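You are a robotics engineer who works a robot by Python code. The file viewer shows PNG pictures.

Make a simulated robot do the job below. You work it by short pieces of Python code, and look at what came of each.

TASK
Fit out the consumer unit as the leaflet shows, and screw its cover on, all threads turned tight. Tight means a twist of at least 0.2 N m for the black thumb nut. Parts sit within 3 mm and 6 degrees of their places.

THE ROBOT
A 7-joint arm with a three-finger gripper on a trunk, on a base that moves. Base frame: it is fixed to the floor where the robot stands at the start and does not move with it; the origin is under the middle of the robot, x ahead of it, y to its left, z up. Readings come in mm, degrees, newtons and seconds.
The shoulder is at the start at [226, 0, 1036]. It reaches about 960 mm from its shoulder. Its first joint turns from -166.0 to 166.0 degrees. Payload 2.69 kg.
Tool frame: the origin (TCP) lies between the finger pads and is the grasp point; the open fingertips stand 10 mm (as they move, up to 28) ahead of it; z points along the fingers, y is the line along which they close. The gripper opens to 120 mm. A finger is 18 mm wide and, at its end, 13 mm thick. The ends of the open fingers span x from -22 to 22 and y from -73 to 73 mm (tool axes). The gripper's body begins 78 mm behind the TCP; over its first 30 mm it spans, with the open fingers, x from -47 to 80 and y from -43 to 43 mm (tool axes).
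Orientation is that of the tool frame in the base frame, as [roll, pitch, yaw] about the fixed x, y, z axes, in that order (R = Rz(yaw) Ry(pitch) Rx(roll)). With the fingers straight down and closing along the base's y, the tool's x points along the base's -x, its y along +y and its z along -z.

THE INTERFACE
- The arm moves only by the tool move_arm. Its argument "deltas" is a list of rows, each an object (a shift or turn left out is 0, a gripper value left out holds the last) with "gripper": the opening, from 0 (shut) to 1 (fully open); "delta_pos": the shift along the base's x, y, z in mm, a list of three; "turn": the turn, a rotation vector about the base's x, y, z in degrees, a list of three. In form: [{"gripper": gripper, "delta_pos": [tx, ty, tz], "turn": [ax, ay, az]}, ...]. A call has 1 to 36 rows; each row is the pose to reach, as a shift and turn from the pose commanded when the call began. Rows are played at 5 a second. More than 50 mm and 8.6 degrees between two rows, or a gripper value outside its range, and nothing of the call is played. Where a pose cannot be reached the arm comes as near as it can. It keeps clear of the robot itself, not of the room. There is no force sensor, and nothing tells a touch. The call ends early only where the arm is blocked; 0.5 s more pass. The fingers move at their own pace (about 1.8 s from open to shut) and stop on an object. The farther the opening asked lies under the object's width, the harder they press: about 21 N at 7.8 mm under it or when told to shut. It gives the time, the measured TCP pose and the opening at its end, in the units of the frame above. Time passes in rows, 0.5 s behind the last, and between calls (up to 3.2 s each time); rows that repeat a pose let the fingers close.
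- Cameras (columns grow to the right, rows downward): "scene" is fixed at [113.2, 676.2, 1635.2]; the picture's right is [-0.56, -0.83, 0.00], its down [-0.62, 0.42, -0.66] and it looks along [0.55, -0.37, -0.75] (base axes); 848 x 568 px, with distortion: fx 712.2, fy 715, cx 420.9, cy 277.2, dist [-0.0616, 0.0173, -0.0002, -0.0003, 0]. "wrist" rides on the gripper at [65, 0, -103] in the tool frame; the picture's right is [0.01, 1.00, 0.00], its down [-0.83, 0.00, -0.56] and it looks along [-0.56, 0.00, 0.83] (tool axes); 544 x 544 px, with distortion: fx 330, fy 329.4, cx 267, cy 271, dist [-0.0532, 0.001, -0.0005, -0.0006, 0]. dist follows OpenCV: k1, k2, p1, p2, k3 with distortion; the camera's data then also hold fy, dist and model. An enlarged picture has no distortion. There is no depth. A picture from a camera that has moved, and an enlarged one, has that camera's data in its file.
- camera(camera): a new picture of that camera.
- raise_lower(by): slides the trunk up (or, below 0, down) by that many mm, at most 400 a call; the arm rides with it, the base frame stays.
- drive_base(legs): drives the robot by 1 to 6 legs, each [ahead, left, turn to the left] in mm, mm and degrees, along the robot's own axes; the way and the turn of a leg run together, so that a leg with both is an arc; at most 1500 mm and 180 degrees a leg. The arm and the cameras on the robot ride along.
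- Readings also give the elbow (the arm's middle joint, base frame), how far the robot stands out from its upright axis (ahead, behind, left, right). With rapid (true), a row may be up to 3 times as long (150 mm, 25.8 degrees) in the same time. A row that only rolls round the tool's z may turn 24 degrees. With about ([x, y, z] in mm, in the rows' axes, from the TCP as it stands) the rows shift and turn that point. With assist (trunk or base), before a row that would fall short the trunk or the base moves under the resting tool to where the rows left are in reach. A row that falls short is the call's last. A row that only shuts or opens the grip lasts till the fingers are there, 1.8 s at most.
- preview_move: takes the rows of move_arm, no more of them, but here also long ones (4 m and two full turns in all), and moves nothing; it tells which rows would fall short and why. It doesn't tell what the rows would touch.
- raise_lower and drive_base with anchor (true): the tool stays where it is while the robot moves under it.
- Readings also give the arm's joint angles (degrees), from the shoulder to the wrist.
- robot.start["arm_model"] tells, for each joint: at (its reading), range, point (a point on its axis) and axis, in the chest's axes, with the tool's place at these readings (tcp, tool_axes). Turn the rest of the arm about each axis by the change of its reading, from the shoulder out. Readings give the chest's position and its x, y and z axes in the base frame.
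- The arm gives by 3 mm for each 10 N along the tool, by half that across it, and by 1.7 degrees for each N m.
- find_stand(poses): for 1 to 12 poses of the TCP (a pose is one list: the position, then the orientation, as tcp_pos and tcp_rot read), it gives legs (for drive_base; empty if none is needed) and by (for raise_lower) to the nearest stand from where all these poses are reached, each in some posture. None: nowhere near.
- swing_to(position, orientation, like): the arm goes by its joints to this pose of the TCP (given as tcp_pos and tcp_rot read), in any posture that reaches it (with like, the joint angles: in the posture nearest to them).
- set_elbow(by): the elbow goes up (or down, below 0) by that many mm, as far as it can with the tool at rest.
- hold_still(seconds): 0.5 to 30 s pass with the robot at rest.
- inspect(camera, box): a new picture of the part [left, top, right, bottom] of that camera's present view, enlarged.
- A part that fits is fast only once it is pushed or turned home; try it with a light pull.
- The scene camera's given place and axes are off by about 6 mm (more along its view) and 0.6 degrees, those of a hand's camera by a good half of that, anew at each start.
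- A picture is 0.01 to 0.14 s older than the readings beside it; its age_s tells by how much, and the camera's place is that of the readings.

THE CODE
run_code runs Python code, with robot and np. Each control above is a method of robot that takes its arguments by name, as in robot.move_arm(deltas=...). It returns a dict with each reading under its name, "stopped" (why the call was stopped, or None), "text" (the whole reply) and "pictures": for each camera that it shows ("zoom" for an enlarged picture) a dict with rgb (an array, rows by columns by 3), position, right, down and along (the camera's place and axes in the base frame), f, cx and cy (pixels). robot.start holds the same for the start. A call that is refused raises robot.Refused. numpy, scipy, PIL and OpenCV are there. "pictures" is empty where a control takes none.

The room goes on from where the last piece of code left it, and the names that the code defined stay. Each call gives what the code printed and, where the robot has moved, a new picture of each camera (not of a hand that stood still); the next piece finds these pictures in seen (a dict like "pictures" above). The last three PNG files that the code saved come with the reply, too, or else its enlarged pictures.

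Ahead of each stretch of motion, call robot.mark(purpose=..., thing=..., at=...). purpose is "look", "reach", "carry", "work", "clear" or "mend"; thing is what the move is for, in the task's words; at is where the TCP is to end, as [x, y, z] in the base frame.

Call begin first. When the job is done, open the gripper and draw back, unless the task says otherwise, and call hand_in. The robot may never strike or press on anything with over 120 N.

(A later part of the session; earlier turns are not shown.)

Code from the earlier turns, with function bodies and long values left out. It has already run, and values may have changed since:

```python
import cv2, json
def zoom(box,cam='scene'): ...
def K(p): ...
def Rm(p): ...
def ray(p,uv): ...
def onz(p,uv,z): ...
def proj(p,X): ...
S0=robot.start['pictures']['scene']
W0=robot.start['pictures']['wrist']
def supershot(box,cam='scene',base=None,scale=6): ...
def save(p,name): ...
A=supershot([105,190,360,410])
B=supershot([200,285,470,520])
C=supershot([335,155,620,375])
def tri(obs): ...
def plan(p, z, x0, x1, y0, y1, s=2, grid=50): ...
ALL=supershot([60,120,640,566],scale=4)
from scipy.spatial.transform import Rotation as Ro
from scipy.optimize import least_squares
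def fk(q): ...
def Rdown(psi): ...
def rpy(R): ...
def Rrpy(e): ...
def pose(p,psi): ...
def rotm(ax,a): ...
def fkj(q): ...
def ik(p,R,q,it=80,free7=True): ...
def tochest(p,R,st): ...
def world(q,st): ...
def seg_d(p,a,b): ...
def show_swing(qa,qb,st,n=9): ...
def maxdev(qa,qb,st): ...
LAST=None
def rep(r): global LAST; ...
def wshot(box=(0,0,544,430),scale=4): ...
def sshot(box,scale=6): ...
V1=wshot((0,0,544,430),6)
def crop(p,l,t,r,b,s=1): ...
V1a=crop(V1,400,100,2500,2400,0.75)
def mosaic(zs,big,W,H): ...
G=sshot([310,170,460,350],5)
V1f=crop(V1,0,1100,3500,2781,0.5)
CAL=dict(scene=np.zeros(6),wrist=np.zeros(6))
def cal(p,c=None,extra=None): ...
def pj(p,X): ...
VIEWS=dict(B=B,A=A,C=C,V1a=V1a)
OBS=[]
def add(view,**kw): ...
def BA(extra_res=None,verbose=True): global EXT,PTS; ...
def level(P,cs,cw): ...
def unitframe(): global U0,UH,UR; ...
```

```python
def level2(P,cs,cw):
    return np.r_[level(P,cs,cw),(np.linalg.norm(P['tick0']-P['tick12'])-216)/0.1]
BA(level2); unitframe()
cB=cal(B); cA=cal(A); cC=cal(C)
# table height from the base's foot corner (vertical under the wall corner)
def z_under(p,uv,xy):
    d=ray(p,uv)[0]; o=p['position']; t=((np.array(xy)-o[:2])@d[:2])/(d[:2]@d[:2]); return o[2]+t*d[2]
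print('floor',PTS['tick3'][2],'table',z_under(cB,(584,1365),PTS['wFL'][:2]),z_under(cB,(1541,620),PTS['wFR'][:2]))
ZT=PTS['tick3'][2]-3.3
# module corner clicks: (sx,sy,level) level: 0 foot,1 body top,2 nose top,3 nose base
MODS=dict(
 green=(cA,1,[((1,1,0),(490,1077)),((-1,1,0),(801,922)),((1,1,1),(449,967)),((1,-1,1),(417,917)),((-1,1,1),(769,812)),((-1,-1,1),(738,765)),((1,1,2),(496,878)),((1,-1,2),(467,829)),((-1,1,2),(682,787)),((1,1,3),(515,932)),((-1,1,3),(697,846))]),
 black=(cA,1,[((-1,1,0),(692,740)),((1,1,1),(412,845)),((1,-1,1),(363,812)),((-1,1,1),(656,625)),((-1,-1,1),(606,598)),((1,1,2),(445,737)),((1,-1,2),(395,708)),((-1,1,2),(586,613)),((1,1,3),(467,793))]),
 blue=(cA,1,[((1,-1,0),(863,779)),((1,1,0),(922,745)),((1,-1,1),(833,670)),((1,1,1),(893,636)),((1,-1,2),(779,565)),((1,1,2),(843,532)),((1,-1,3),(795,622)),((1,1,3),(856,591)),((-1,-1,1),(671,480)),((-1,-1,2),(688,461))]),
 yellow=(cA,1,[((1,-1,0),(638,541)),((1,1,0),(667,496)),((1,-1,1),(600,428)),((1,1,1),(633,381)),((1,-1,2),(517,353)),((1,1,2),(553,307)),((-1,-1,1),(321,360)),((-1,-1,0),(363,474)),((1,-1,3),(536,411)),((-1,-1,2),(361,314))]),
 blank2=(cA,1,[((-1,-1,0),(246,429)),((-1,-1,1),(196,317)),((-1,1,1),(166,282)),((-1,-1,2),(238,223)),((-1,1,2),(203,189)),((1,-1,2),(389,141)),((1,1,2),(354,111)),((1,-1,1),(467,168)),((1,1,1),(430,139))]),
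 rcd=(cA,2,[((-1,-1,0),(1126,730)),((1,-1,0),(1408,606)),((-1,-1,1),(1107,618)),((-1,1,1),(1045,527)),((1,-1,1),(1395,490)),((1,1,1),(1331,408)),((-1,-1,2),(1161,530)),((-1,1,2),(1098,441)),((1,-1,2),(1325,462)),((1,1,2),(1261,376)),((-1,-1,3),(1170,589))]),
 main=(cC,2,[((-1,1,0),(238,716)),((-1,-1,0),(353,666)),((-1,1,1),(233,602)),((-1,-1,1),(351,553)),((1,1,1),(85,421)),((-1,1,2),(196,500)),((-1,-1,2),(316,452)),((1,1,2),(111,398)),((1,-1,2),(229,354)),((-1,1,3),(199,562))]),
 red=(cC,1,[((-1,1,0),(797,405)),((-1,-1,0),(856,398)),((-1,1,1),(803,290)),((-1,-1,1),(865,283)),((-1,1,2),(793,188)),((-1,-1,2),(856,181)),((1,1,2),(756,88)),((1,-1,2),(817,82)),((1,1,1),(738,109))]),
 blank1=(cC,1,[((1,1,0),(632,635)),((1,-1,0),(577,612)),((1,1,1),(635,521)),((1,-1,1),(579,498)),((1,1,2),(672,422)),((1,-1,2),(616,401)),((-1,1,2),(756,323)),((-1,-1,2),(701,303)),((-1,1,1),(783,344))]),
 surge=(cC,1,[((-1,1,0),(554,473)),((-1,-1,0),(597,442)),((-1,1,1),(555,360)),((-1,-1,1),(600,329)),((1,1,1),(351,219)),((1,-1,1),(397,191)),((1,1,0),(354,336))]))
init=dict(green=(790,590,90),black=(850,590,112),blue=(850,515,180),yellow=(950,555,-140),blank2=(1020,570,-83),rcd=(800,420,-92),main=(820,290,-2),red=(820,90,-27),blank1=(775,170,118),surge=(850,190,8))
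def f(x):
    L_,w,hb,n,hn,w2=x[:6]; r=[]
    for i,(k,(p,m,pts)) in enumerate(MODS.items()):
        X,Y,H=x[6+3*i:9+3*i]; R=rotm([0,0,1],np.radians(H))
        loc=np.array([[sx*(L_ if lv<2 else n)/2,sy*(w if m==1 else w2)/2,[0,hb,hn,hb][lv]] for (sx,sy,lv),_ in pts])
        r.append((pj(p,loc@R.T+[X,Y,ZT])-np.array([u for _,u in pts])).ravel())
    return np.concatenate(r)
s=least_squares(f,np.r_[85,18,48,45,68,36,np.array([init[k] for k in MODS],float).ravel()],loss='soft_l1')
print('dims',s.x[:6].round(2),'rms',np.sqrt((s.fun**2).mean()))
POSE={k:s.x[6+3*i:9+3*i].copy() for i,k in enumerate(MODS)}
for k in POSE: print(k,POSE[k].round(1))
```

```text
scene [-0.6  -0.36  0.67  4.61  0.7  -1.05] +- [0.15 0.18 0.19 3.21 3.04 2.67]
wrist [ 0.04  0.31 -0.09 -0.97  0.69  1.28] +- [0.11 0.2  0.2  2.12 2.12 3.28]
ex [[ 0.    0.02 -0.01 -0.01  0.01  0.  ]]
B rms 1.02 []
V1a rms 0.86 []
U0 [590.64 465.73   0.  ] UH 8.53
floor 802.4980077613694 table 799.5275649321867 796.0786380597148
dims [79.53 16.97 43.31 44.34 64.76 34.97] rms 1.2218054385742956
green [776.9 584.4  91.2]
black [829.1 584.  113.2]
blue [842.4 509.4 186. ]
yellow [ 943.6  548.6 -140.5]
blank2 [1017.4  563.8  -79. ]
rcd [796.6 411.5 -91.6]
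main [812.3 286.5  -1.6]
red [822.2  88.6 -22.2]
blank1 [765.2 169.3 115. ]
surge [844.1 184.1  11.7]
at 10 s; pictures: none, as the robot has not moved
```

```python
from scipy.ndimage import map_coordinates, gaussian_filter
ZT=799.3
cV=cal(V1a)
def fitpts(obs,loc,d0,p0):
    nd=len(d0)
    def f(x):
        R=rotm([0,0,1],np.radians(x[nd+2]))
        return np.concatenate([(pj(p,np.array(loc(k,x[:nd]))@R.T+[x[nd],x[nd+1],ZT])-u).ravel() for p,k,u in obs])
    s=least_squares(f,np.r_[d0,p0],loss='soft_l1'); print(s.x.round(2),'rms',np.sqrt((s.fun**2).mean()).round(2)); return s.x
def barloc(k,d):
    sx,sy,lv=k
    return [[sx*d[0]/2,sy*d[1]/2,0],[sx*d[0]/2,sy*d[1]/2,d[2]],[sx*d[3]/2,sy*d[4]/2,d[2]],[sx*d[3]/2,sy*d[4]/2,d[5]]][lv]
xg=fitpts([(cB,(-1,1,1),(626,236)),(cB,(1,1,1),(603,209)),(cB,(-1,-1,1),(862,99)),(cB,(-1,1,0),(633,271)),(cB,(-1,-1,0),(864,131)),(cB,(-1,1,3),(627,203)),(cB,(1,1,3),(612,184)),(cB,(-1,-1,3),(843,77)),(cB,(1,-1,3),(828,60)),(cB,(-1,1,2),(632,225)),
 (cV,(-1,-1,1),(173,483)),(cV,(1,-1,1),(106,484)),(cV,(-1,-1,0),(211,474)),(cV,(-1,1,1),(288,888)),(cV,(-1,1,0),(315,865)),(cV,(-1,-1,3),(141,511)),(cV,(1,-1,3),(96,512)),(cV,(-1,1,3),(253,891)),(cV,(1,1,3),(212,890))],barloc,[14,70,12,9,64,20],[745,415,5])
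def busloc(k,d):
    sx,sy,lv=k
    return [sx*d[0]/2,sy*d[1]/2,lv*d[2]]
xb=fitpts([(cB,(1,1,1),(60,659)),(cB,(-1,1,1),(76,679)),(cB,(-1,-1,1),(632,361)),(cB,(1,-1,1),(615,341)),(cB,(-1,1,0),(96,738)),(cB,(-1,-1,0),(641,417)),
 (cV,(1,1,1),(564,1550)),(cV,(-1,1,1),(594,1551)),(cV,(-1,-1,1),(500,1020)),(cV,(1,-1,1),(459,1021)),(cV,(-1,-1,0),(530,975)),(cV,(1,-1,0),(493,973))],busloc,[8,144,24],[695,540,4])
pin=tri([(cB,(563,339)),(cV,(404,1014))]); print(pin, (pin[0]-[xb[3],xb[4],ZT])@rotm([0,0,1],np.radians(xb[5])))
cf=cal(V1f)
def totool(p,X): return (np.atleast_2d(X)-p['tcp'])@p['R']
def onplane_tool(p,uv,axis,val):
    o=totool(p,p['position'])[0]; d=ray(p,uv)@p['R']; return o+d*((val-o[axis])/d[:,axis])[:,None]
print(onplane_tool(cf,[(412,203),(445,323),(197,450),(267,578)],1,-60).round(1))
print(onplane_tool(cf,[(1397,100),(1357,235),(1340,287),(1309,396),(1680,312),(1553,541),(1487,659)],1,60).round(1))
save(crop(V1,950,1300,1300,2200,1.2),'a.png')
```

```text
[ 11.26  69.55  13.37   7.3   63.6   22.36 744.21 415.26   5.81] rms 0.95
[  7.51 143.64  23.18 692.22 540.21   4.42] rms 1.11
(array([717.8, 475.5, 809.3]), array([0.6, 0.6])) [ 20.51908831 -66.48353169  10.        ]
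[[  6.  -60.   12.7]
 [-12.3 -60.   12.4]
 [  6.2 -60.  -36.2]
 [-10.9 -60.  -35.5]]
[[ 22.   60.    7.3]
 [  4.6  60.    6.9]
 [ -3.1  60.    7.1]
 [-20.3  60.    6.4]
 [ 23.3  60.  -40. ]
 [ -1.   60.  -39.8]
 [-17.6  60.  -39.5]]
at 10 s; pictures: a.png
```

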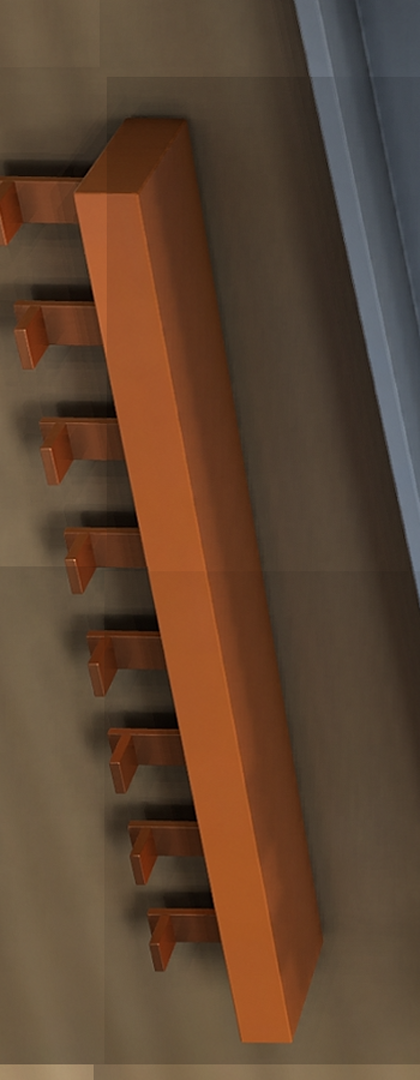

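```python
GRIP=120.
def cur(): return np.array(LAST['tcp_pos'],float),Rrpy(LAST['tcp_rot'])
def bez(pts,rad):
    pts=[np.array(p,float) for p in pts]; out=[pts[0]]
    for i in range(1,len(pts)-1):
        a,b,c=pts[i-1:i+2]; la=np.linalg.norm(a-b); lc=np.linalg.norm(c-b)
        r_=rad[i-1] if np.ndim(rad) else rad
        ra=min(r_,la*(1 if i==1 else .5)); rc=min(r_,lc*(1 if i==len(pts)-2 else .5))
        p0=b+(a-b)/max(la,1e-6)*ra; p2=b+(c-b)/max(lc,1e-6)*rc
        out+=[(1-t)**2*p0+2*t*(1-t)*b+t*t*p2 for t in np.linspace(0,1,15)]
    out.append(pts[-1]); out=np.array(out)
    s=np.r_[0,np.cumsum(np.linalg.norm(np.diff(out,axis=0),axis=1))]
    S=np.linspace(0,s[-1],400)
    return np.c_[[np.interp(S,s,out[:,k]) for k in range(3)]].T,S
def make_rows(way,R=None,g=None,rad=35,v=42,acc=13,v0=6,v1=4,turn_span=(0,0),grip_span=(0,0),spin=None,start=None):
    """way: points after the present one. turn_span/grip_span: mm of path left free at start/end. spin: forced yaw change (deg)."""
    p0,R0=start or cur(); R=R0 if R is None else R
    P,S=bez([p0]+list(way),rad); Lp=max(S[-1],1e-3)
    def frac(span):
        a,b=span; return np.clip((S-a)/max(Lp-a-b,1e-3),0,1) if S[-1]>1e-3 else np.linspace(0,1,len(S))
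    ft=frac(turn_span); ft=0.6*ft+0.4*(3*ft**2-2*ft**3); fg=frac(grip_span)
    if spin is None: rv=Ro.from_matrix(R@R0.T).as_rotvec(); Rs=Ro.from_rotvec(ft[:,None]*rv)
    else:
        rest=Ro.from_matrix(rotm([0,0,1],-np.radians(spin))@R@R0.T).as_rotvec()
        Rs=Ro.from_rotvec(ft[:,None]*np.array([0,0,np.radians(spin)]))*Ro.from_rotvec(ft[:,None]*rest)
    da=np.degrees((Rs[1:]*Rs[:-1].inv()).magnitude())
    vel=np.minimum(v,np.minimum(np.sqrt(v0**2+2*acc*S),np.sqrt(v1**2+2*acc*0.7*(Lp-S))))
    dt=np.maximum(np.diff(S)/((vel[1:]+vel[:-1])/2),da/8.2); T=np.r_[0,np.cumsum(dt)]
    n=max(1,int(np.ceil(T[-1]))); idx=np.interp(np.linspace(0,T[-1],n+1)[1:],T,np.arange(len(S)))
    from scipy.spatial.transform import Slerp
    Ri=Slerp(np.arange(len(S)),Rs)(idx); rows=[]
    for j,i in enumerate(idx):
        p=np.array([np.interp(i,np.arange(len(S)),P[:,k]) for k in range(3)])
        row=dict(delta_pos=(p-p0).round(2).tolist(),turn=np.degrees(Ri[j].as_rotvec()).round(3).tolist())
        if g is not None: row['gripper']=float(np.clip((GRIP+(g-GRIP)*np.interp(i,np.arange(len(S)),fg))/120,0,1))
        rows.append(row)
    return rows
def play(rows,**kw):
    global GRIP
    while rows:
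        part,rows=rows[:36],rows[36:]
        r=robot.move_arm(deltas=part,**kw)
        gs=[x['gripper'] for x in part if 'gripper' in x]
        if gs: GRIP=gs[-1]*120
        if r['stopped']: break
        if rows:
            d=np.array(part[-1].get('delta_pos',[0,0,0])); T_=Ro.from_rotvec(np.radians(part[-1].get('turn',[0,0,0])))
            rows=[dict(x,delta_pos=(np.array(x.get('delta_pos',[0,0,0]))-d).tolist(),turn=np.degrees((Ro.from_rotvec(np.radians(x.get('turn',[0,0,0])))*T_.inv()).as_rotvec()).tolist()) for x in rows]
    return rep(r)
def go(way,R=None,g=None,check=True,**kw):
    rows=make_rows(way,R,g,**kw)
    if check:
        t=robot.preview_move(deltas=rows if len(rows)<=36 else [rows[i] for i in np.linspace(0,len(rows)-1,36).round().astype(int)])['text']
        if check=='only': print(len(rows),'rows;',t); return
        if 'short' in t and 'no row' not in t.lower(): print(t); raise RuntimeError('short')
    return play(rows)
POSE['gbar']=xg[6:9]; POSE['bus']=xb[3:6]
go([[700,411,955],[744.2,415.3,893]],Rdown(5.8-90),18,check='only')
```

```text
8 rows; every row is in reach
at 10 s; pictures: scene, wrist
```

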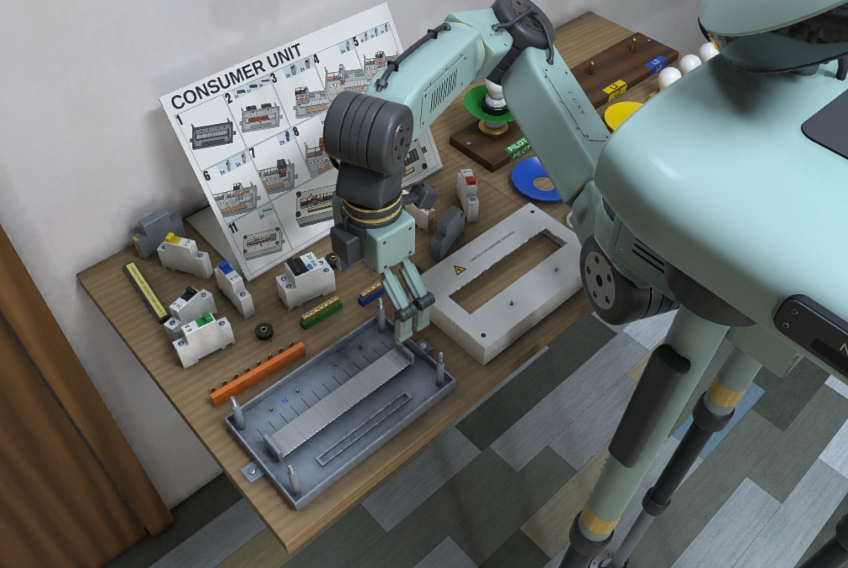

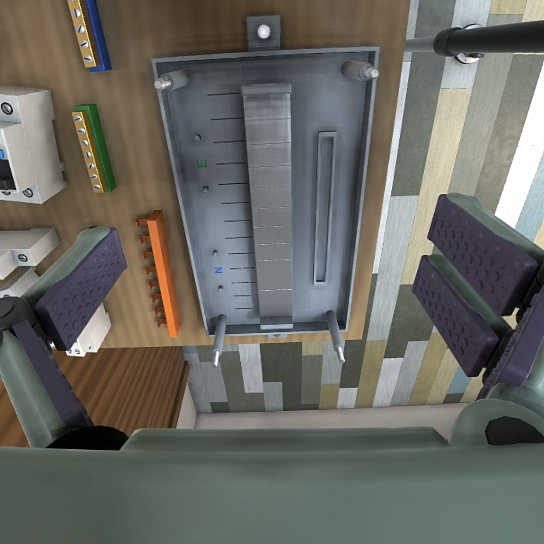

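```python
robot.mark(purpose='reach',thing='green earth bar',at=[744,415,841])
go([[715,412,965],[744.2,415.3,905]],Rdown(5.8-90),18,grip_span=(0,160),v=32)
V2=wshot((0,0,544,430),4); V2a=crop(V2,150,250,2200,1850,0.85); save(V2a,'a.png')
```

```text
t 11.9 tcp [745.1, 414.9, 904.2] [-180.0, 0.1, -84.2] open 17.9 q [27, 98, -78, 118, 103, -96, 4]
at 12 s; pictures: scene, wrist, a.png
```

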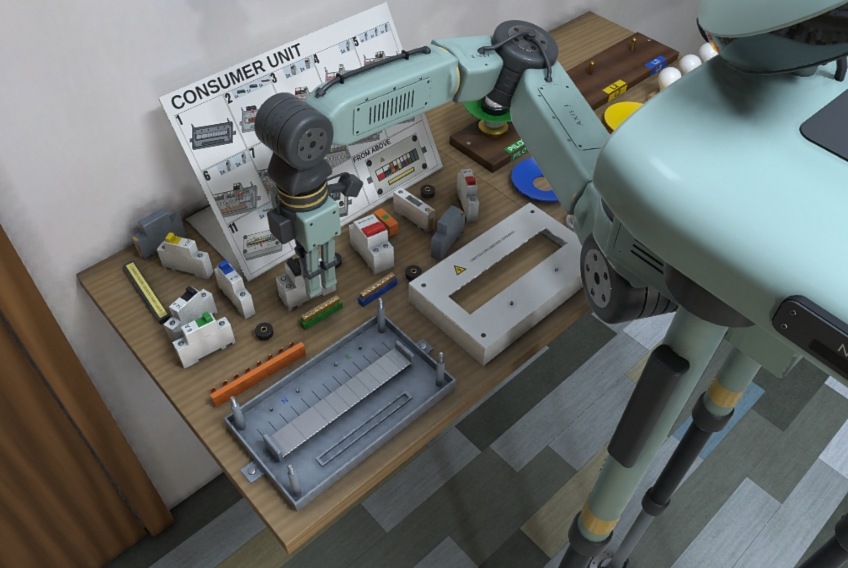

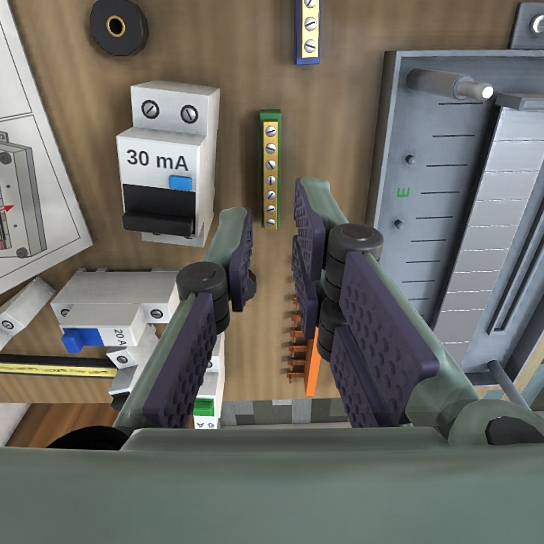

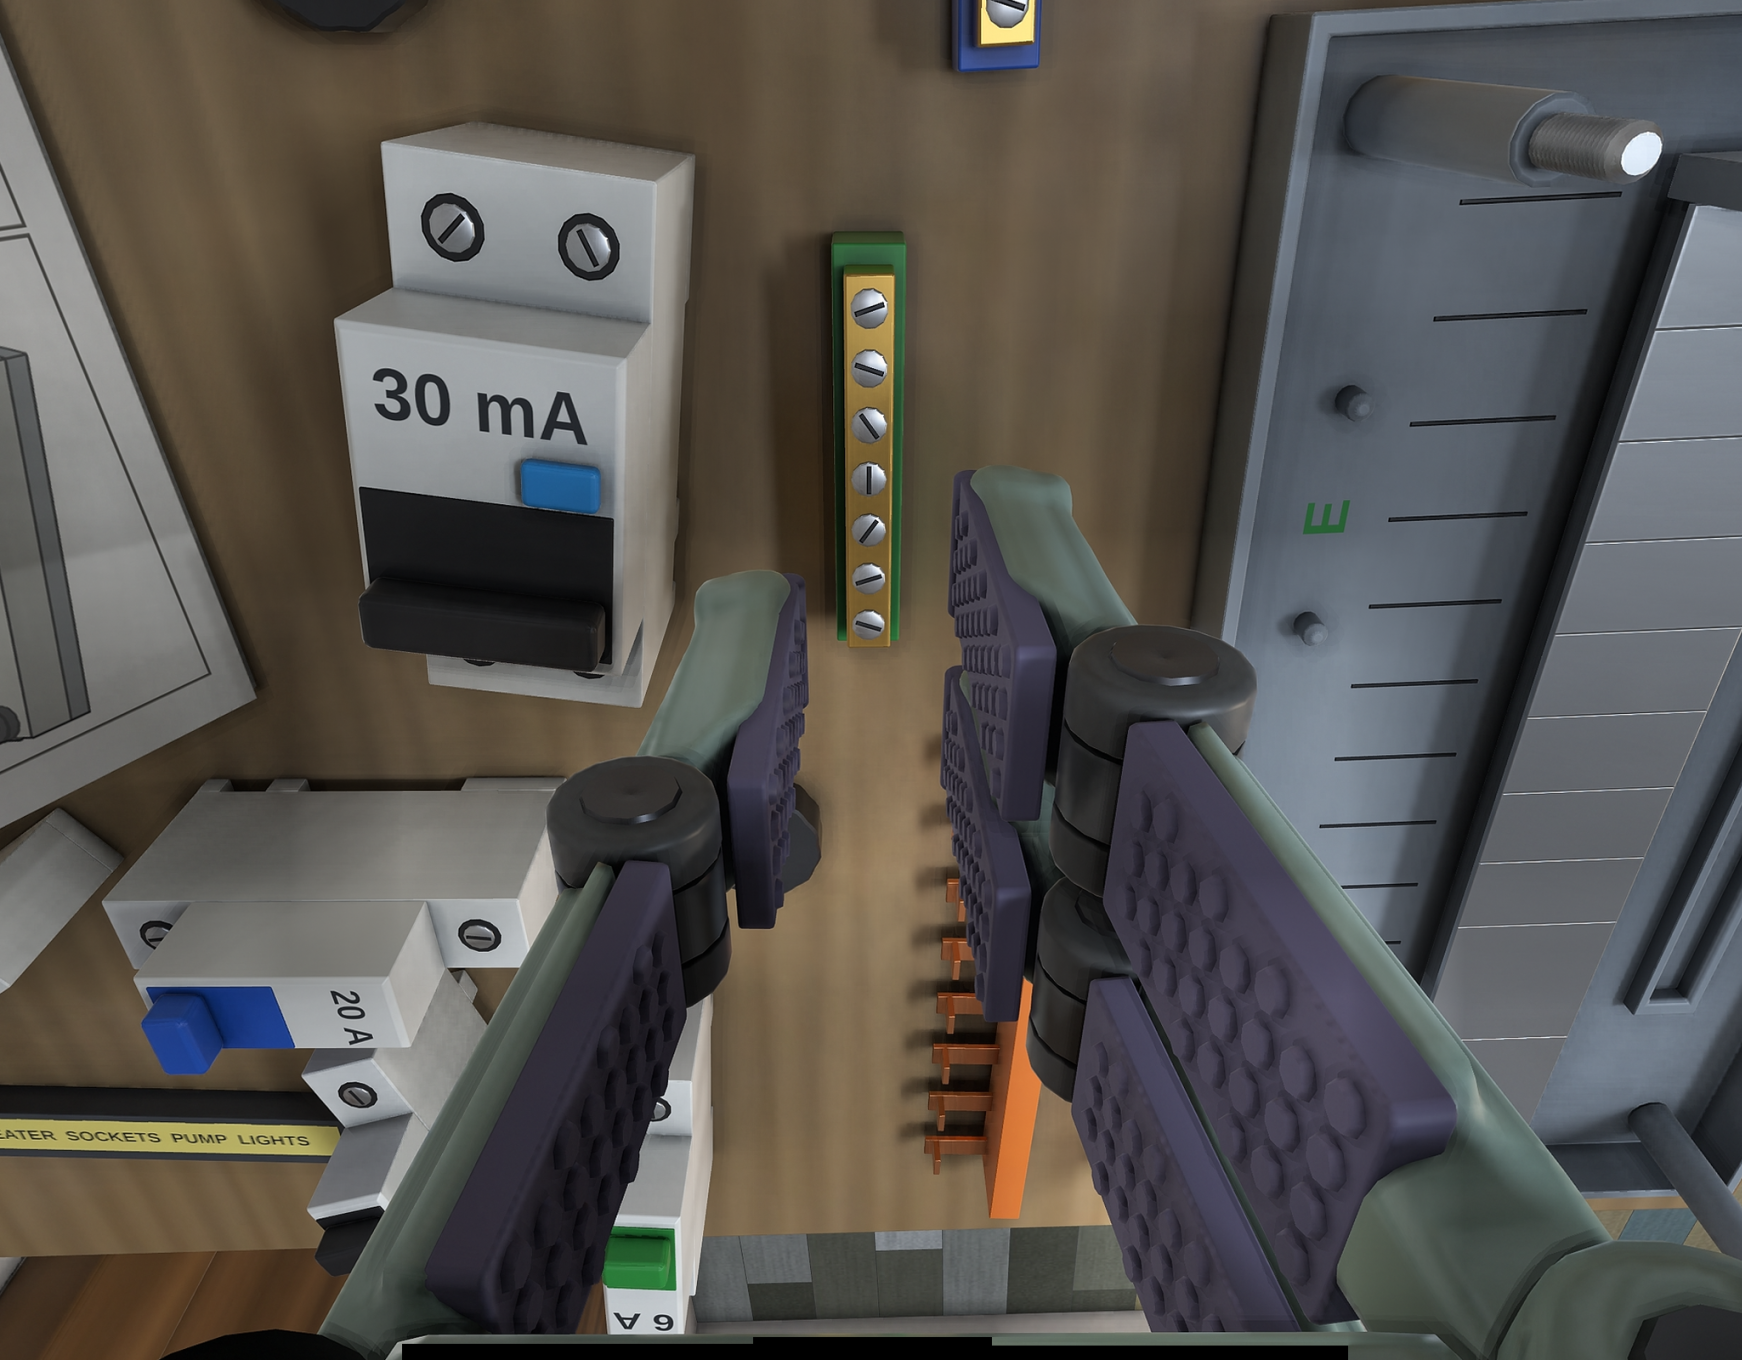

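```python
VIEWS['V2a']=V2a; nan=(np.nan,np.nan)
add('V2a',sBR=(1641,152),tick=[nan,nan,nan,nan,(1343,887),(1320,826),(1336,759),(1351,686),(1369,607),(1389,520),(1410,425),(1434,319),(1460,202)],
 rb=[nan,(1458,927),(1481,863),(1503,793),(1528,718),(1556,634),(1586,544),(1620,441),(1656,329)],rf=[nan,(1616,923),(1643,858),(1673,788),(1707,711)],
 peg=[nan,nan,(1316,633),(1360,406)],gs=[(868,625),(868,578),(869,530),(869,479),(869,425),(869,368),(869,308)],bs=[(1007,6)],bus=[(991,1218),(1019,1218)],
 rs=[(452,227),(588,246)],b20=(479,935),k32=(357,1094),rc=[(381,143),(656,182),(335,321),(624,360)])
add('A',rs=[(1318,439),(1348,484)],b20=(844,628),k32=(607,632),rc=[(1331,408),(1395,490),(1261,376),(1325,462)],gs=[(1222,757),(1252,739),(1283,721),(1314,703),(1344,685),(1374,667),(1404,650)])
FING=[(V1f,10,[(-1,9,0,(412,203)),(-1,-9,0,(445,323)),(-1,9,1,(197,450)),(-1,-9,1,(267,578)),(1,22,0,(1397,100)),(1,4,0,(1357,235)),(1,-4,0,(1340,287)),(1,-22,0,(1309,396)),(1,22,1,(1680,312)),(1,-4,1,(1553,541)),(1,-22,1,(1487,659))]),
 (V2a,None,[(-1,9,0,(804,578)),(-1,-9,0,(809,703)),(-1,9,1,(768,791)),(-1,-9,1,(774,925)),(1,22,0,(955,475)),(1,4,0,(949,612)),(1,-4,0,(946,671)),(1,-22,0,(941,785)),(1,22,1,(1016,648)),(1,4,1,(1002,817)),(1,-4,1,(998,873)),(1,-22,1,(986,1017))])]
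def fing_res(cw,par):
    Lp,c,zt2,yo=par; r=[]
    for p,zt,pts in FING:
        q=cal(p,cw); z0=zt-0.5 if zt else zt2
        X=np.array([[x-c*(1 if x in(9,22,-4) else -1),s*(p['open']/2+yo),z0-Lp*k] for s,x,k,_ in pts])
        r.append(((pj(q,X@p['R'].T+p['tcp'])-np.array([u for *_,u in pts]))/4).ravel())
    return np.r_[np.concatenate(r),yo/0.7]
s=least_squares(lambda x:np.r_[fing_res(x[:6],x[6:]),(x[:3]-CAL['wrist'][:3])/0.15],np.r_[CAL['wrist'],47,.5,26,0],loss='soft_l1'); print(s.x.round(2),(s.fun*4).round(0))
FP=s.x[6:]
def level3(P,cs,cw): return np.r_[level2(P,cs,cw),fing_res(cw,FP)]
BA(level3); unitframe()
print({n:PTS[n].round(2).tolist() for n in('gs0','gs3','gs6','tick3','rf4','peg2','peg3')})
```

```text
[-0.56  0.08 -0.47 -3.44  1.47 -1.76 47.68  0.16 27.69  1.56] [ -2.   1.  -2.  -2.   4.  -6.   1.   6.   5.   2.   5.  -2.   5.   1.
   5.  -3. -10.  -1.  -4.   2.  -1.   6. -10.  -2. -11.  -5.   3. -12.
   4.   2.  10.  -1.   9.  -3.   9.  -4.   8.  -6.  -5.   1.  -5.   3.
  -6.  17.  -5.   4.   9. -16.  -6. -10.]
scene [-0.62 -0.71  0.5   0.43 -1.47 -0.56] +- [0.1  0.11 0.1  1.88 1.82 1.16]
wrist [-0.15  0.18 -0.54 -3.22  0.61 -1.74] +- [0.07 0.1  0.1  0.27 0.19 0.25]
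ex [[ 0.01  0.03  0.01  0.07 -0.19  0.06]
 [ 0.03  0.   -0.01 -0.07  0.19 -0.05]]
B rms 1.24 [('rb1', np.float64(3.5))]
V1a rms 0.91 []
A rms 0.71 []
V2a rms 5.46 [('tick4', np.float64(35.2))]
U0 [592.31 463.38   0.  ] UH 8.24
{'gs0': [743.21, 438.81, 822.99], 'gs3': [745.87, 411.9, 823.0], 'gs6': [748.67, 385.02, 823.07], 'tick3': [630.02, 523.39, 803.83], 'rf4': [577.61, 443.32, 819.13], 'peg2': [654.53, 438.72, 809.29], 'peg3': [660.85, 395.3, 809.2]}
at 12 s; pictures: none, as the robot has not moved
```

```python
OBS=[o for o in OBS if not(o[0]=='V2a' and o[1]=='tick4')]
def fing_res(cw,par):
    Lp,ct,cr,zt2,y10,y11,y20,y21,xc=par; r=[]
    for j,(p,zt,pts) in enumerate(FING):
        q=cal(p,cw); z0=zt-0.5 if zt else zt2; yo=[[y10,y11],[y20,y21]][j]
        X=np.array([[{9:0,-9:0,22:xc,4:xc,-4:-xc,-22:-xc}[x]+(9-[ct,cr][k])*(1 if x in(9,22,-4) else -1),s*(p['open']/2+yo[k]),z0-Lp*k] for s,x,k,_ in pts])
        r.append(((pj(q,X@p['R'].T+p['tcp'])-np.array([u for *_,u in pts]))/4).ravel())
    return np.r_[np.concatenate(r),(np.array([y10,y11,y20,y21])-.5)/1.0,(xc-13)/.3]
FP=np.array([47,.5,.5,27,.5,.5,.5,.5,13])
for it in range(3):
    s=least_squares(lambda x:np.r_[fing_res(x[:6],x[6:]),(x[:3]-CAL['wrist'][:3])/0.1],np.r_[CAL['wrist'],FP],loss='soft_l1'); FP=s.x[6:]
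    print(s.x.round(2)); BA(level3,False)
print((s.fun*4).round(0)); unitframe()
print({n:PTS[n].round(2).tolist() for n in('gs0','gs3','gs6','tick3','rf4','peg2','peg3')})
```

```text
[-1.500e-01  1.400e-01 -5.500e-01 -3.310e+00  4.000e-02  8.300e-01
  4.562e+01  1.100e-01  4.900e-01  2.698e+01 -2.300e-01  1.410e+00
  1.100e-01  1.830e+00  1.292e+01]
scene [-0.59 -0.71  0.47 -0.43  0.12  0.69] +- [0.1  0.11 0.1  1.86 1.79 1.16]
wrist [-0.06  0.23 -0.52 -3.12 -0.13  0.83] +- [0.07 0.1  0.09 0.25 0.18 0.21]
B rms 1.18 []
V1a rms 0.89 []
A rms 0.74 []
V2a rms 0.54 []
[-0.06  0.19 -0.54 -3.21 -0.17  0.88 45.5   0.11  0.48 26.94 -0.28  1.45
  0.1   1.84 12.93]
scene [-0.59 -0.71  0.47 -0.43  0.16  0.73] +- [0.1  0.11 0.1  1.86 1.79 1.16]
wrist [-0.05  0.23 -0.52 -3.11 -0.18  0.89] +- [0.07 0.1  0.09 0.25 0.18 0.21]
B rms 1.18 []
V1a rms 0.88 []
A rms 0.74 []
V2a rms 0.54 []
[-0.05  0.19 -0.54 -3.2  -0.19  0.89 45.49  0.11  0.48 26.94 -0.29  1.45
  0.1   1.84 12.93]
scene [-0.59 -0.71  0.47 -0.43  0.16  0.74] +- [0.1  0.11 0.1  1.86 1.79 1.16]
wrist [-0.05  0.23 -0.52 -3.11 -0.19  0.9 ] +- [0.07 0.1  0.09 0.25 0.18 0.21]
B rms 1.18 []
V1a rms 0.88 []
A rms 0.74 []
V2a rms 0.54 []
[  2.   3.   3.   2.   1.  -6.  -2.   2.   2.   1.   1.  -0.   2.   2.
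   0.  -0.  -5.  -1.  -1.   1.   3.  -0.   0.  -2.  -1.  -1.  -2. -10.
   0.   0.   0.  -2.  -0.  -0.   0.  -2.   0.  -2.  -0.   3.   0.   0.
  -2.  19.  -1.   2.  -3.   4.  -2.   5.  -1.   0.  -2.  -1.]
U0 [592.36 464.46   0.  ] UH 8.22
{'gs0': [743.19, 439.88, 820.61], 'gs3': [745.84, 412.97, 820.6], 'gs6': [748.63, 386.09, 820.66], 'tick3': [630.1, 524.53, 801.36], 'rf4': [577.66, 444.41, 816.67], 'peg2': [654.55, 439.82, 806.86], 'peg3': [660.86, 396.4, 806.73]}
at 12 s; pictures: none, as the robot has not moved
```

```python
ZT=PTS['tick3'][2]-3.15
def tipz(o): 
    a=(o-34)/2; return 28-(60-np.sqrt(3600-a*a))
def grip(g):
    return play([dict(gripper=g/120)])
def U(x,y,z=0): return U0+UR@np.array([x,y,0.])+[0,0,z]
go([[745.85,412.98,ZT+15.7+26.5]],Rdown(5.77-90),v=25,check=False)
p=cur()[0]
if np.linalg.norm(p[:2]-[745.85,412.98])<1.5 and not LAST['stopped']: grip(0)
V3=wshot((150,40,400,330),6); save(crop(V3,0,0,1600,1800,0.7),'a.png')
```

```text
t 13.4 tcp [743.8, 414.3, 841.9] [-180.0, 0.1, -84.2] open 17.9 q [27, 94, -86, 120, 95, -91, 4]
at 13 s; pictures: scene, wrist, a.png
```

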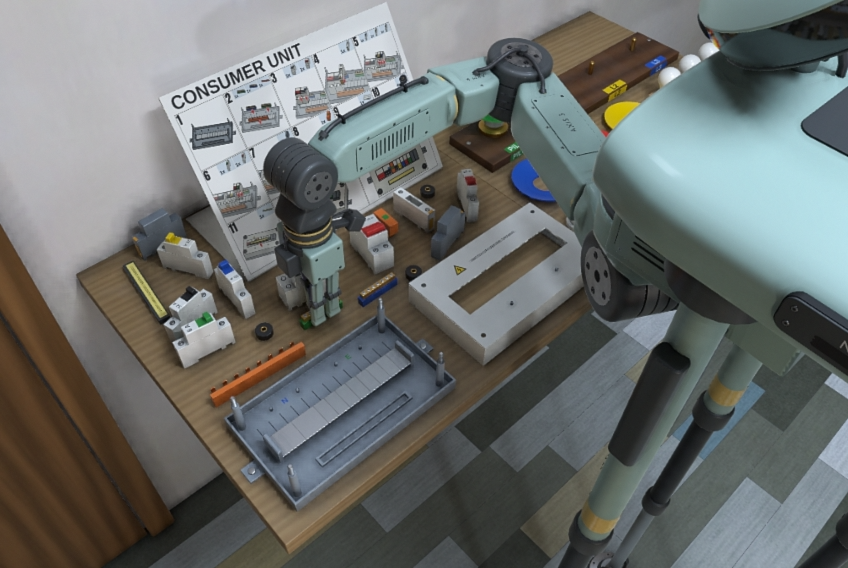

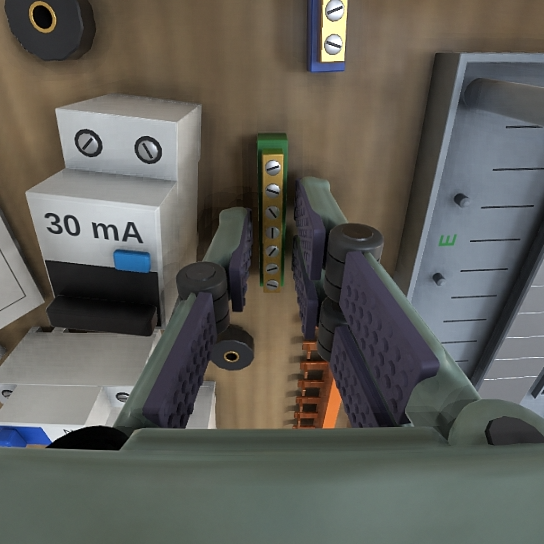

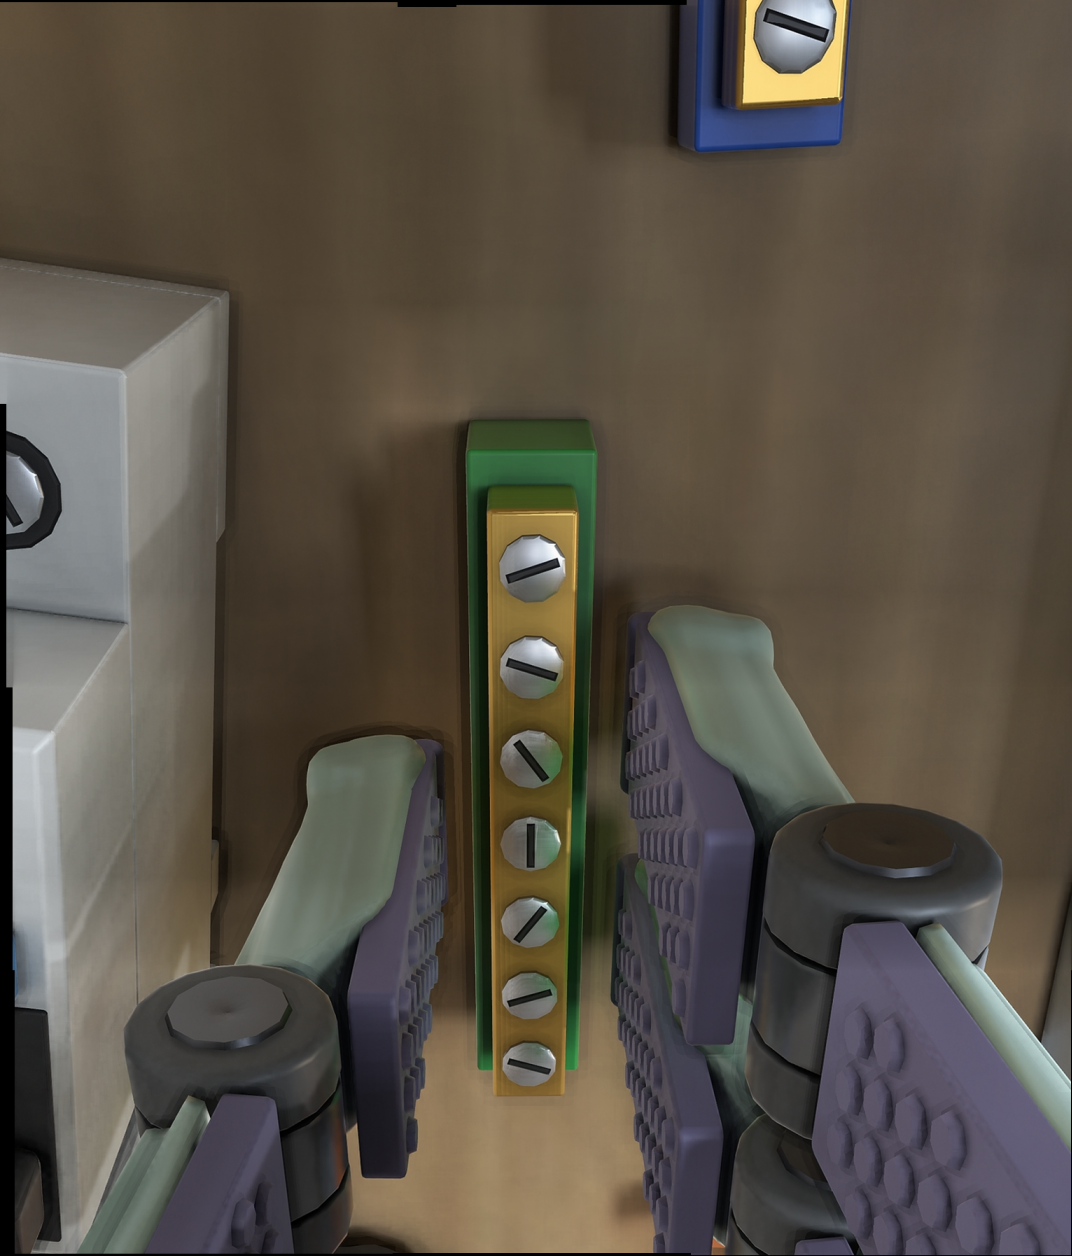

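```python
V3=wshot((0,0,544,430),4); V3a=crop(V3,150,0,2330,1600,0.8); VIEWS['V3a']=V3a
def match(X,ref,new,half=5.0,search=4.0,normal=None,res=0.125):
    """plane patch around X from calibrated ref picture, looked for in calibrated new picture; returns pixel and score"""
    e1,e2=(np.array([1.,0,0]),np.array([0,1.,0])) if normal is None else normal
    def patch(p,h):
        g=np.arange(-h,h+1e-6,res); a,b=np.meshgrid(g,g)
        uv=pj(p,X+a.reshape(-1,1)*e1+b.reshape(-1,1)*e2)
        H_,W_=p['rgb'].shape[:2]
        if uv.min()<2 or uv[:,0].max()>W_-3 or uv[:,1].max()>H_-3: return None
        im=cv2.remap(p['rgb'],uv[:,0].reshape(a.shape).astype(np.float32),uv[:,1].reshape(a.shape).astype(np.float32),cv2.INTER_LINEAR).astype(np.float32)
        im=np.log(im+12); return cv2.GaussianBlur(im,(0,0),1.2)-cv2.GaussianBlur(im,(0,0),10)
    t=patch(ref,half); im=patch(new,half+search)
    if t is None or im is None: return None,0
    s=cv2.matchTemplate(im,t,cv2.TM_CCOEFF_NORMED); _,mx,_,(i,j)=cv2.minMaxLoc(s)
    if i in(0,s.shape[1]-1) or j in(0,s.shape[0]-1): return None,0
    di=0.5*(s[j,i-1]-s[j,i+1])/(s[j,i-1]-2*mx+s[j,i+1]-1e-9); dj=0.5*(s[j-1,i]-s[j+1,i])/(s[j-1,i]-2*mx+s[j+1,i]-1e-9)
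    return pj(new,X+((i+di)*res-search)*e1+((j+dj)*res-search)*e2)[0],mx
def calv(v):
    p=VIEWS[v]; return cal(p,None,VEX.get(v))
VEX={}
def automatch(v,refv,names,half=3.0,search=4.0,thr=0.7):
    new=calv(v); ref=calv(refv); out={}
    seen_=dict((n,u) for vv,n,u in OBS if vv==refv)
    for n in names:
        if n not in PTS or n not in seen_: continue
        X=onz(ref,seen_[n],PTS[n][2])[0]
        u,sc=match(X,ref,new,half,search)
        if sc>thr: out[n]=u
    return out
m=automatch('V3a','V2a',[n for n in PTS if n[:2] in('ti','gs','bs','rs','b2') or n[:2]=='rb' or n[:3]=='peg']); print(list(m))
def locate(p,pts,sp=1.0,sr=0.1,verbose=True):
    X=np.array([a for a,b in pts]); u=np.array([b for a,b in pts])
    s=least_squares(lambda e:np.r_[((pj(cal(p,None,e),X)-u)/1.2).ravel(),e/[sr,sr,sr,sp,sp,sp]],np.zeros(6),loss='cauchy',f_scale=1.5)
    e=s.x; err=np.linalg.norm(pj(cal(p,None,e),X)-u,axis=1)
    q=cal(p,None,e); q0_=cal(p)
    dR=Rm(q).T@Rm(q0_); tcp=q['position']+dR@(p['tcp']-q0_['position']); q['tcp']=tcp; q['R']=dR@p['R']
    if verbose: print('located: tcp',tcp.round(2),'rot',rpy(q['R']).round(2),'read',p['tcp'],'n',len(X),'med err',np.median(err).round(2),'bad',int((err>3).sum()))
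    return q,e
for v in('V1a','V2a'): locate(VIEWS[v],[(PTS[n],u) for vv,n,u in OBS if vv==v and n in PTS])
q,e=locate(V3a,[(PTS[n],u) for n,u in m.items()])
print([robot.hold_still.__doc__])
for i in range(3):
    z=zoom([100,100,200,200],'wrist'); print(z['position'],z['along'])
```

```text
['tick6', 'tick7', 'tick8', 'tick9', 'tick10', 'tick11', 'tick12', 'rb2', 'rb3', 'rb4', 'peg2', 'peg3', 'gs0', 'gs1', 'gs2', 'gs3', 'gs4', 'gs5', 'gs6', 'rs0', 'rs1']
located: tcp [601.02 397.34 984.28] rot [ 1.7996e+02  1.0000e-02 -8.4220e+01] read [601.1 397.6 984.6] n 61 med err 0.51 bad 0
located: tcp [745.14 415.1  904.45] rot [ 1.7999e+02  1.0000e-01 -8.4200e+01] read [745.1 414.9 904.2] n 41 med err 0.39 bad 0
located: tcp [744.65 413.24 841.43] rot [-1.7999e+02  1.0000e-01 -8.4150e+01] read [743.8 414.3 841.9] n 21 med err 0.54 bad 0
[None]
[750.5 350.9 944.7] [-0.0592  0.5545 -0.8301]
[750.5 350.9 944.7] [-0.0592  0.5545 -0.8301]
[750.5 350.9 944.7] [-0.0592  0.5545 -0.8301]
at 13 s; pictures: 171_zoom.png, 172_zoom.png, 173_zoom.png
```

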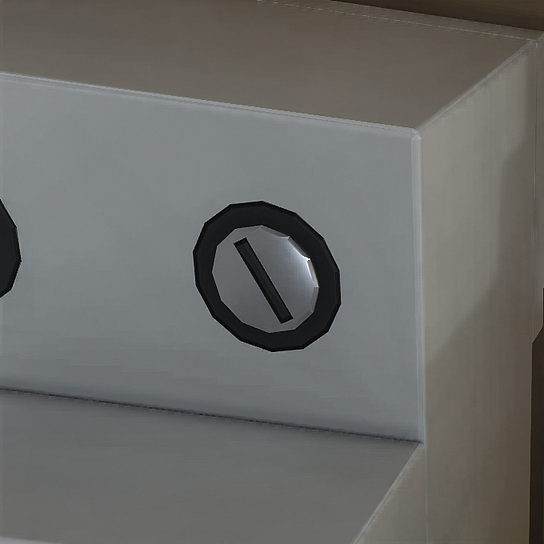

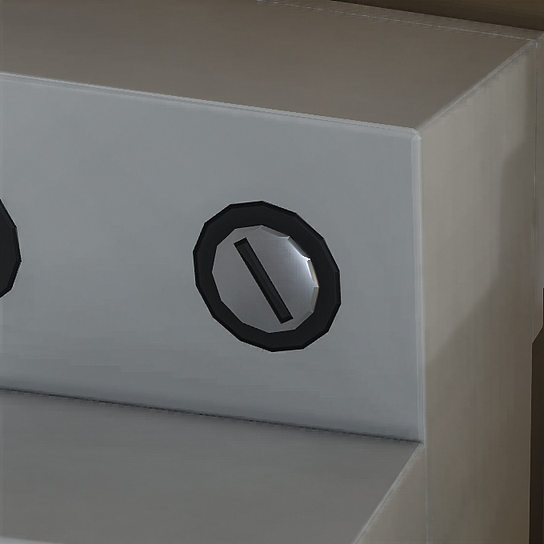

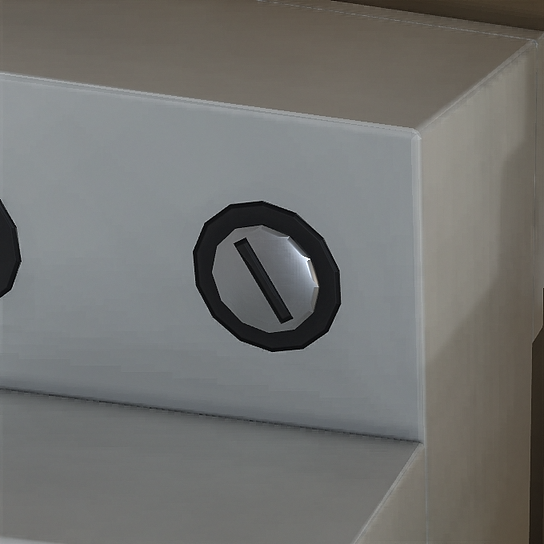

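```python
print(totool(q,[PTS['gs0'],PTS['gs3'],PTS['gs6']]).round(2))
c3=cal(V3a)
print(pj(c3,np.array([[9,-9,27],[-9,-9,27],[22,9,27],[4,9,27],[-22,9,27],[0,0,21]])@c3['R'].T+c3['tcp']).round(0), m['gs3'])
print(V3a['position'],totool(V3a,V3a['position']),(Rm(V3a)@V3a['R']).round(4)); print(totool(V2a,V2a['position']),(Rm(V2a)@V2a['R']).round(4)); print(totool(V1a,V1a['position']),(Rm(V1a)@V1a['R']).round(4))
print(LAST['pictures']['wrist']['position'] if LAST['pictures'] else None)
save(np.zeros((8,8,3),np.uint8),'n.png')
```

```text
[[-26.62  -1.26  20.87]
 [  0.42  -1.15  20.83]
 [ 27.44  -1.19  20.72]]
[[763. 738.]
 [767. 859.]
 [907. 638.]
 [900. 773.]
 [892. 936.]
 [833. 821.]] [824.26450347 818.38384561]
[750.5 350.9 944.7] [[  63.57299727   -0.25873151 -102.9111125 ]] [[ 0.0052  0.9999 -0.    ]
 [-0.8311  0.0043 -0.5562]
 [-0.5562  0.0029  0.8311]]
[[  64.47500608    0.73771743 -104.01268848]] [[ 0.0056  1.      0.0013]
 [-0.8313  0.0054 -0.556 ]
 [-0.5559  0.0021  0.8313]]
[[  64.61758988    0.31115013 -103.39961443]] [[ 4.400e-03  1.000e+00 -4.000e-04]
 [-8.308e-01  3.400e-03 -5.567e-01]
 [-5.567e-01  2.600e-03  8.307e-01]]
None
at 13 s; pictures: n.png
```

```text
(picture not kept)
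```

```python
def orth(M): U_,_,Vt=np.linalg.svd(M); return U_@Vt
MR=orth(sum(Rm(p)@p['R'] for p in(V1a,V2a,V3a))+Rm(W0)@Rrpy(robot.start['tcp_rot'])); MT=np.array([65,0,-103.])
def tie(p):
    if p.get('tied'): return p
    R=orth(Rm(p).T@MR+p['R']); pos=(np.array(p['position'])+p['tcp']+R@MT)/2
    p['read']=p['tcp']; p['R']=R; p['position']=pos; p['tcp']=pos-R@MT; p['right'],p['down'],p['along']=MR@R.T; p['tied']=True; return p
for p in(V1,V1a,V1f,V2,V2a,V3,V3a): tie(p)
def wshot(box=(0,0,544,430),scale=4):
    p=supershot(box,'wrist',W0,scale); p['cam']='wrist'; p['tcp']=np.array(LAST['tcp_pos']); p['R']=Rrpy(LAST['tcp_rot']); p['open']=LAST['opening']; return tie(p)
for n,u in m.items(): OBS.append(('V3a',n,u))
def BA(extra_res=None,verbose=True):
    global PTS,VEX
    cnt={}
    for v,n,u in OBS: cnt.setdefault(n,[]).append((v,u))
    names=[n for n in cnt if len(cnt[n])>1]; ix={n:i for i,n in enumerate(names)}
    by={v:(np.array([ix[n] for vv,n,u in OBS if vv==v and n in ix],int),np.array([u for vv,n,u in OBS if vv==v and n in ix])) for v in sorted({o[0] for o in OBS})}
    by={v:b for v,b in by.items() if len(b[0])}
    wv=[v for v in by if VIEWS[v]['cam']=='wrist']
    X0=np.array([PTS[n] if n in PTS else tri([(calv(v),u) for v,u in cnt[n]])[0] for n in names])
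    x0=np.r_[CAL['scene'],CAL['wrist'],np.ravel([VEX.get(v,np.zeros(6)) for v in wv]),X0.ravel()]
    def unpack(x): return x[:6],x[6:12],x[12:12+6*len(wv)].reshape(-1,6),x[12+6*len(wv):].reshape(-1,3)
    def cam(v,cs,cw,ex): return cal(VIEWS[v],cs) if VIEWS[v]['cam']=='scene' else cal(VIEWS[v],cw,ex[wv.index(v)])
    def f(x):
        cs,cw,ex,X=unpack(x)
        r=[((pj(cam(v,cs,cw,ex),X[i])-u)/1.1).ravel() for v,(i,u) in by.items()]
        r+= [cs/[.45,.45,.45,4,4,7],cw/[.3,.3,.3,2.5,2.5,4],(ex/[.04,.04,.04,.45,.45,.45]).ravel()]
        if extra_res: r.append(extra_res(dict(zip(names,X)),cs,cw))
        return np.concatenate(r)
    s=least_squares(f,x0,loss='soft_l1',f_scale=2,x_scale='jac',max_nfev=25)
    cs,cw,ex,X=unpack(s.x); CAL['scene']=cs; CAL['wrist']=cw; PTS=dict(zip(names,X)); VEX=dict(zip(wv,ex))
    print('scene',cs.round(2),'wrist',cw.round(2))
    for v,(i,u) in by.items():
        e=np.linalg.norm(pj(cam(v,cs,cw,ex),X[i])-u,axis=1)
        if verbose: print(v,'rms',np.sqrt((e**2).mean()).round(2),VEX[v].round(2) if v in VEX else '',[(names[j],float(round(k,1))) for j,k in zip(i,e) if k>3.5])
for it in range(3):
    s=least_squares(lambda x:np.r_[fing_res(x[:6],x[6:]),(x[:3]-CAL['wrist'][:3])/0.15],np.r_[CAL['wrist'],FP],loss='soft_l1'); FP=s.x[6:]
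    BA(level3,it==2)
print(FP.round(2),(s.fun*4).round(0)); unitframe()
for v in('V1a','V2a','V3a'): q,e=locate(VIEWS[v],[(PTS[n],u) for vv,n,u in OBS if vv==v and n in PTS],sp=.5,sr=.05)
print(totool(q,[PTS['gs0'],PTS['gs3'],PTS['gs6']]).round(2),PTS['tick3'])
save(np.zeros((8,8,3),np.uint8),'n.png')
```

```text
scene [-0.6  -0.74  0.44 -0.93  0.66  0.35] wrist [-0.04  0.3  -0.51 -2.42  0.37  0.82]
scene [-0.6  -0.74  0.44 -0.93  0.67  0.35] wrist [-0.03  0.3  -0.51 -2.42  0.36  0.83]
scene [-0.6  -0.74  0.44 -0.93  0.67  0.36] wrist [-0.03  0.3  -0.51 -2.42  0.36  0.83]
A rms 0.77  []
B rms 1.22  []
V1a rms 0.85 [ 0.02  0.02 -0.02  0.31 -0.11  0.24] []
V2a rms 0.5 [-0.01 -0.01  0.    0.3   0.75 -0.36] []
V3a rms 0.45 [-0.01 -0.    0.03 -0.76 -0.56  0.08] []
[45.47  0.11  0.47 27.58 -0.24  1.44  0.06  1.8  12.92] [  0.   3.   2.   2.  -1.  -6.  -4.   1.   1.   1.   1.  -0.   1.   2.
  -0.  -0.  -8.  -1.  -3.   1.   1.   0.   1.  -1.   1.  -1.  -0. -10.
   3.   0.   0.  -2.   0.  -0.   1.  -2.   1.  -2.   0.   3.   1.   0.
  -1.  18.   1.   1.  -3.   4.  -2.   5.  -1.  -0.  -1.  -2.]
U0 [591.87 464.93   0.  ] UH 8.18
located: tcp [600.65 397.82 984.56] rot [ 1.7988e+02  3.0000e-02 -8.4250e+01] read [600.9146855  397.78272405 984.80597509] n 61 med err 0.57 bad 0
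located: tcp [744.35 415.49 905.41] rot [-1.7998e+02  8.0000e-02 -8.4170e+01] read [744.7176165  415.11010235 904.69797162] n 41 med err 0.37 bad 0
located: tcp [744.65 414.66 841.45] rot [-1.800e+02  8.000e-02 -8.416e+01] read [743.84118852 415.01544528 841.85303047] n 21 med err 0.3 bad 0
[[-25.68  -0.56  20.32]
 [  1.38  -0.43  20.35]
 [ 28.38  -0.45  20.24]] [629.65418095 524.96154076 801.83040766]
at 13 s; pictures: n.png
```

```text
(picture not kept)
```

```python
HERE=(q['tcp'].copy(),q['R'].copy())
gb=np.mean([PTS[f'gs{i}'] for i in range(7)],0); ZF=np.mean([PTS[f'tick{i}'][2] for i in range(13)]); ZT=ZF-3.15
print({n:((PTS[n]-U0)@UR).round(2).tolist() for n in('peg0','peg1','peg2','peg3','rf0','rb0','rf8','rb8','tick0','tick12','tr0','tr1','tr2','tr3')},ZF)
grip(0)
robot.mark(purpose='carry',thing='green earth bar',at=U(58,-55,845).round().tolist())
Rp=Rdown(UH-90); tgt=U(58.1,-55,854.5)-Rp@np.array([1.38,0,0])
go([HERE[0]+[0,0,48],tgt+[0,0,36],tgt],Rp,start=HERE,v=30,turn_span=(25,20),check=False)
V4=wshot((0,0,544,430),4); save(crop(V4,500,0,2330,1500,0.7),'a.png')
```

```text
{'peg0': [58.07, 77.04, 806.95], 'peg1': [57.97, 32.99, 807.05], 'peg2': [57.94, -33.31, 807.47], 'peg3': [58.02, -77.13, 807.25], 'rf0': [-17.13, 72.15, 817.09], 'rb0': [16.85, 72.03, 817.07], 'rf8': [-17.36, -89.86, 817.08], 'rb8': [17.18, -89.97, 817.06], 'tick0': [45.96, 108.06, 801.84], 'tick12': [46.01, -107.93, 801.81], 'tr0': [-40.94, 77.0, 805.75], 'tr1': [-55.0, 76.13, 806.96], 'tr2': [-55.28, -76.6, 806.08], 'tr3': [-40.53, -76.58, 805.59]} 801.8287147564541
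t 14.2 tcp [744.1, 414.3, 842.0] [-180.0, 0.1, -84.2] open 8.1 q [27, 94, -86, 120, 95, -91, 4] 
t 16.0 tcp [657.6, 420.1, 855.7] [-179.8, -0.1, -82.3] open 8.1 q [23, 96, -84, 131, 99, -91, 17]
at 16 s; pictures: scene, wrist, a.png
```

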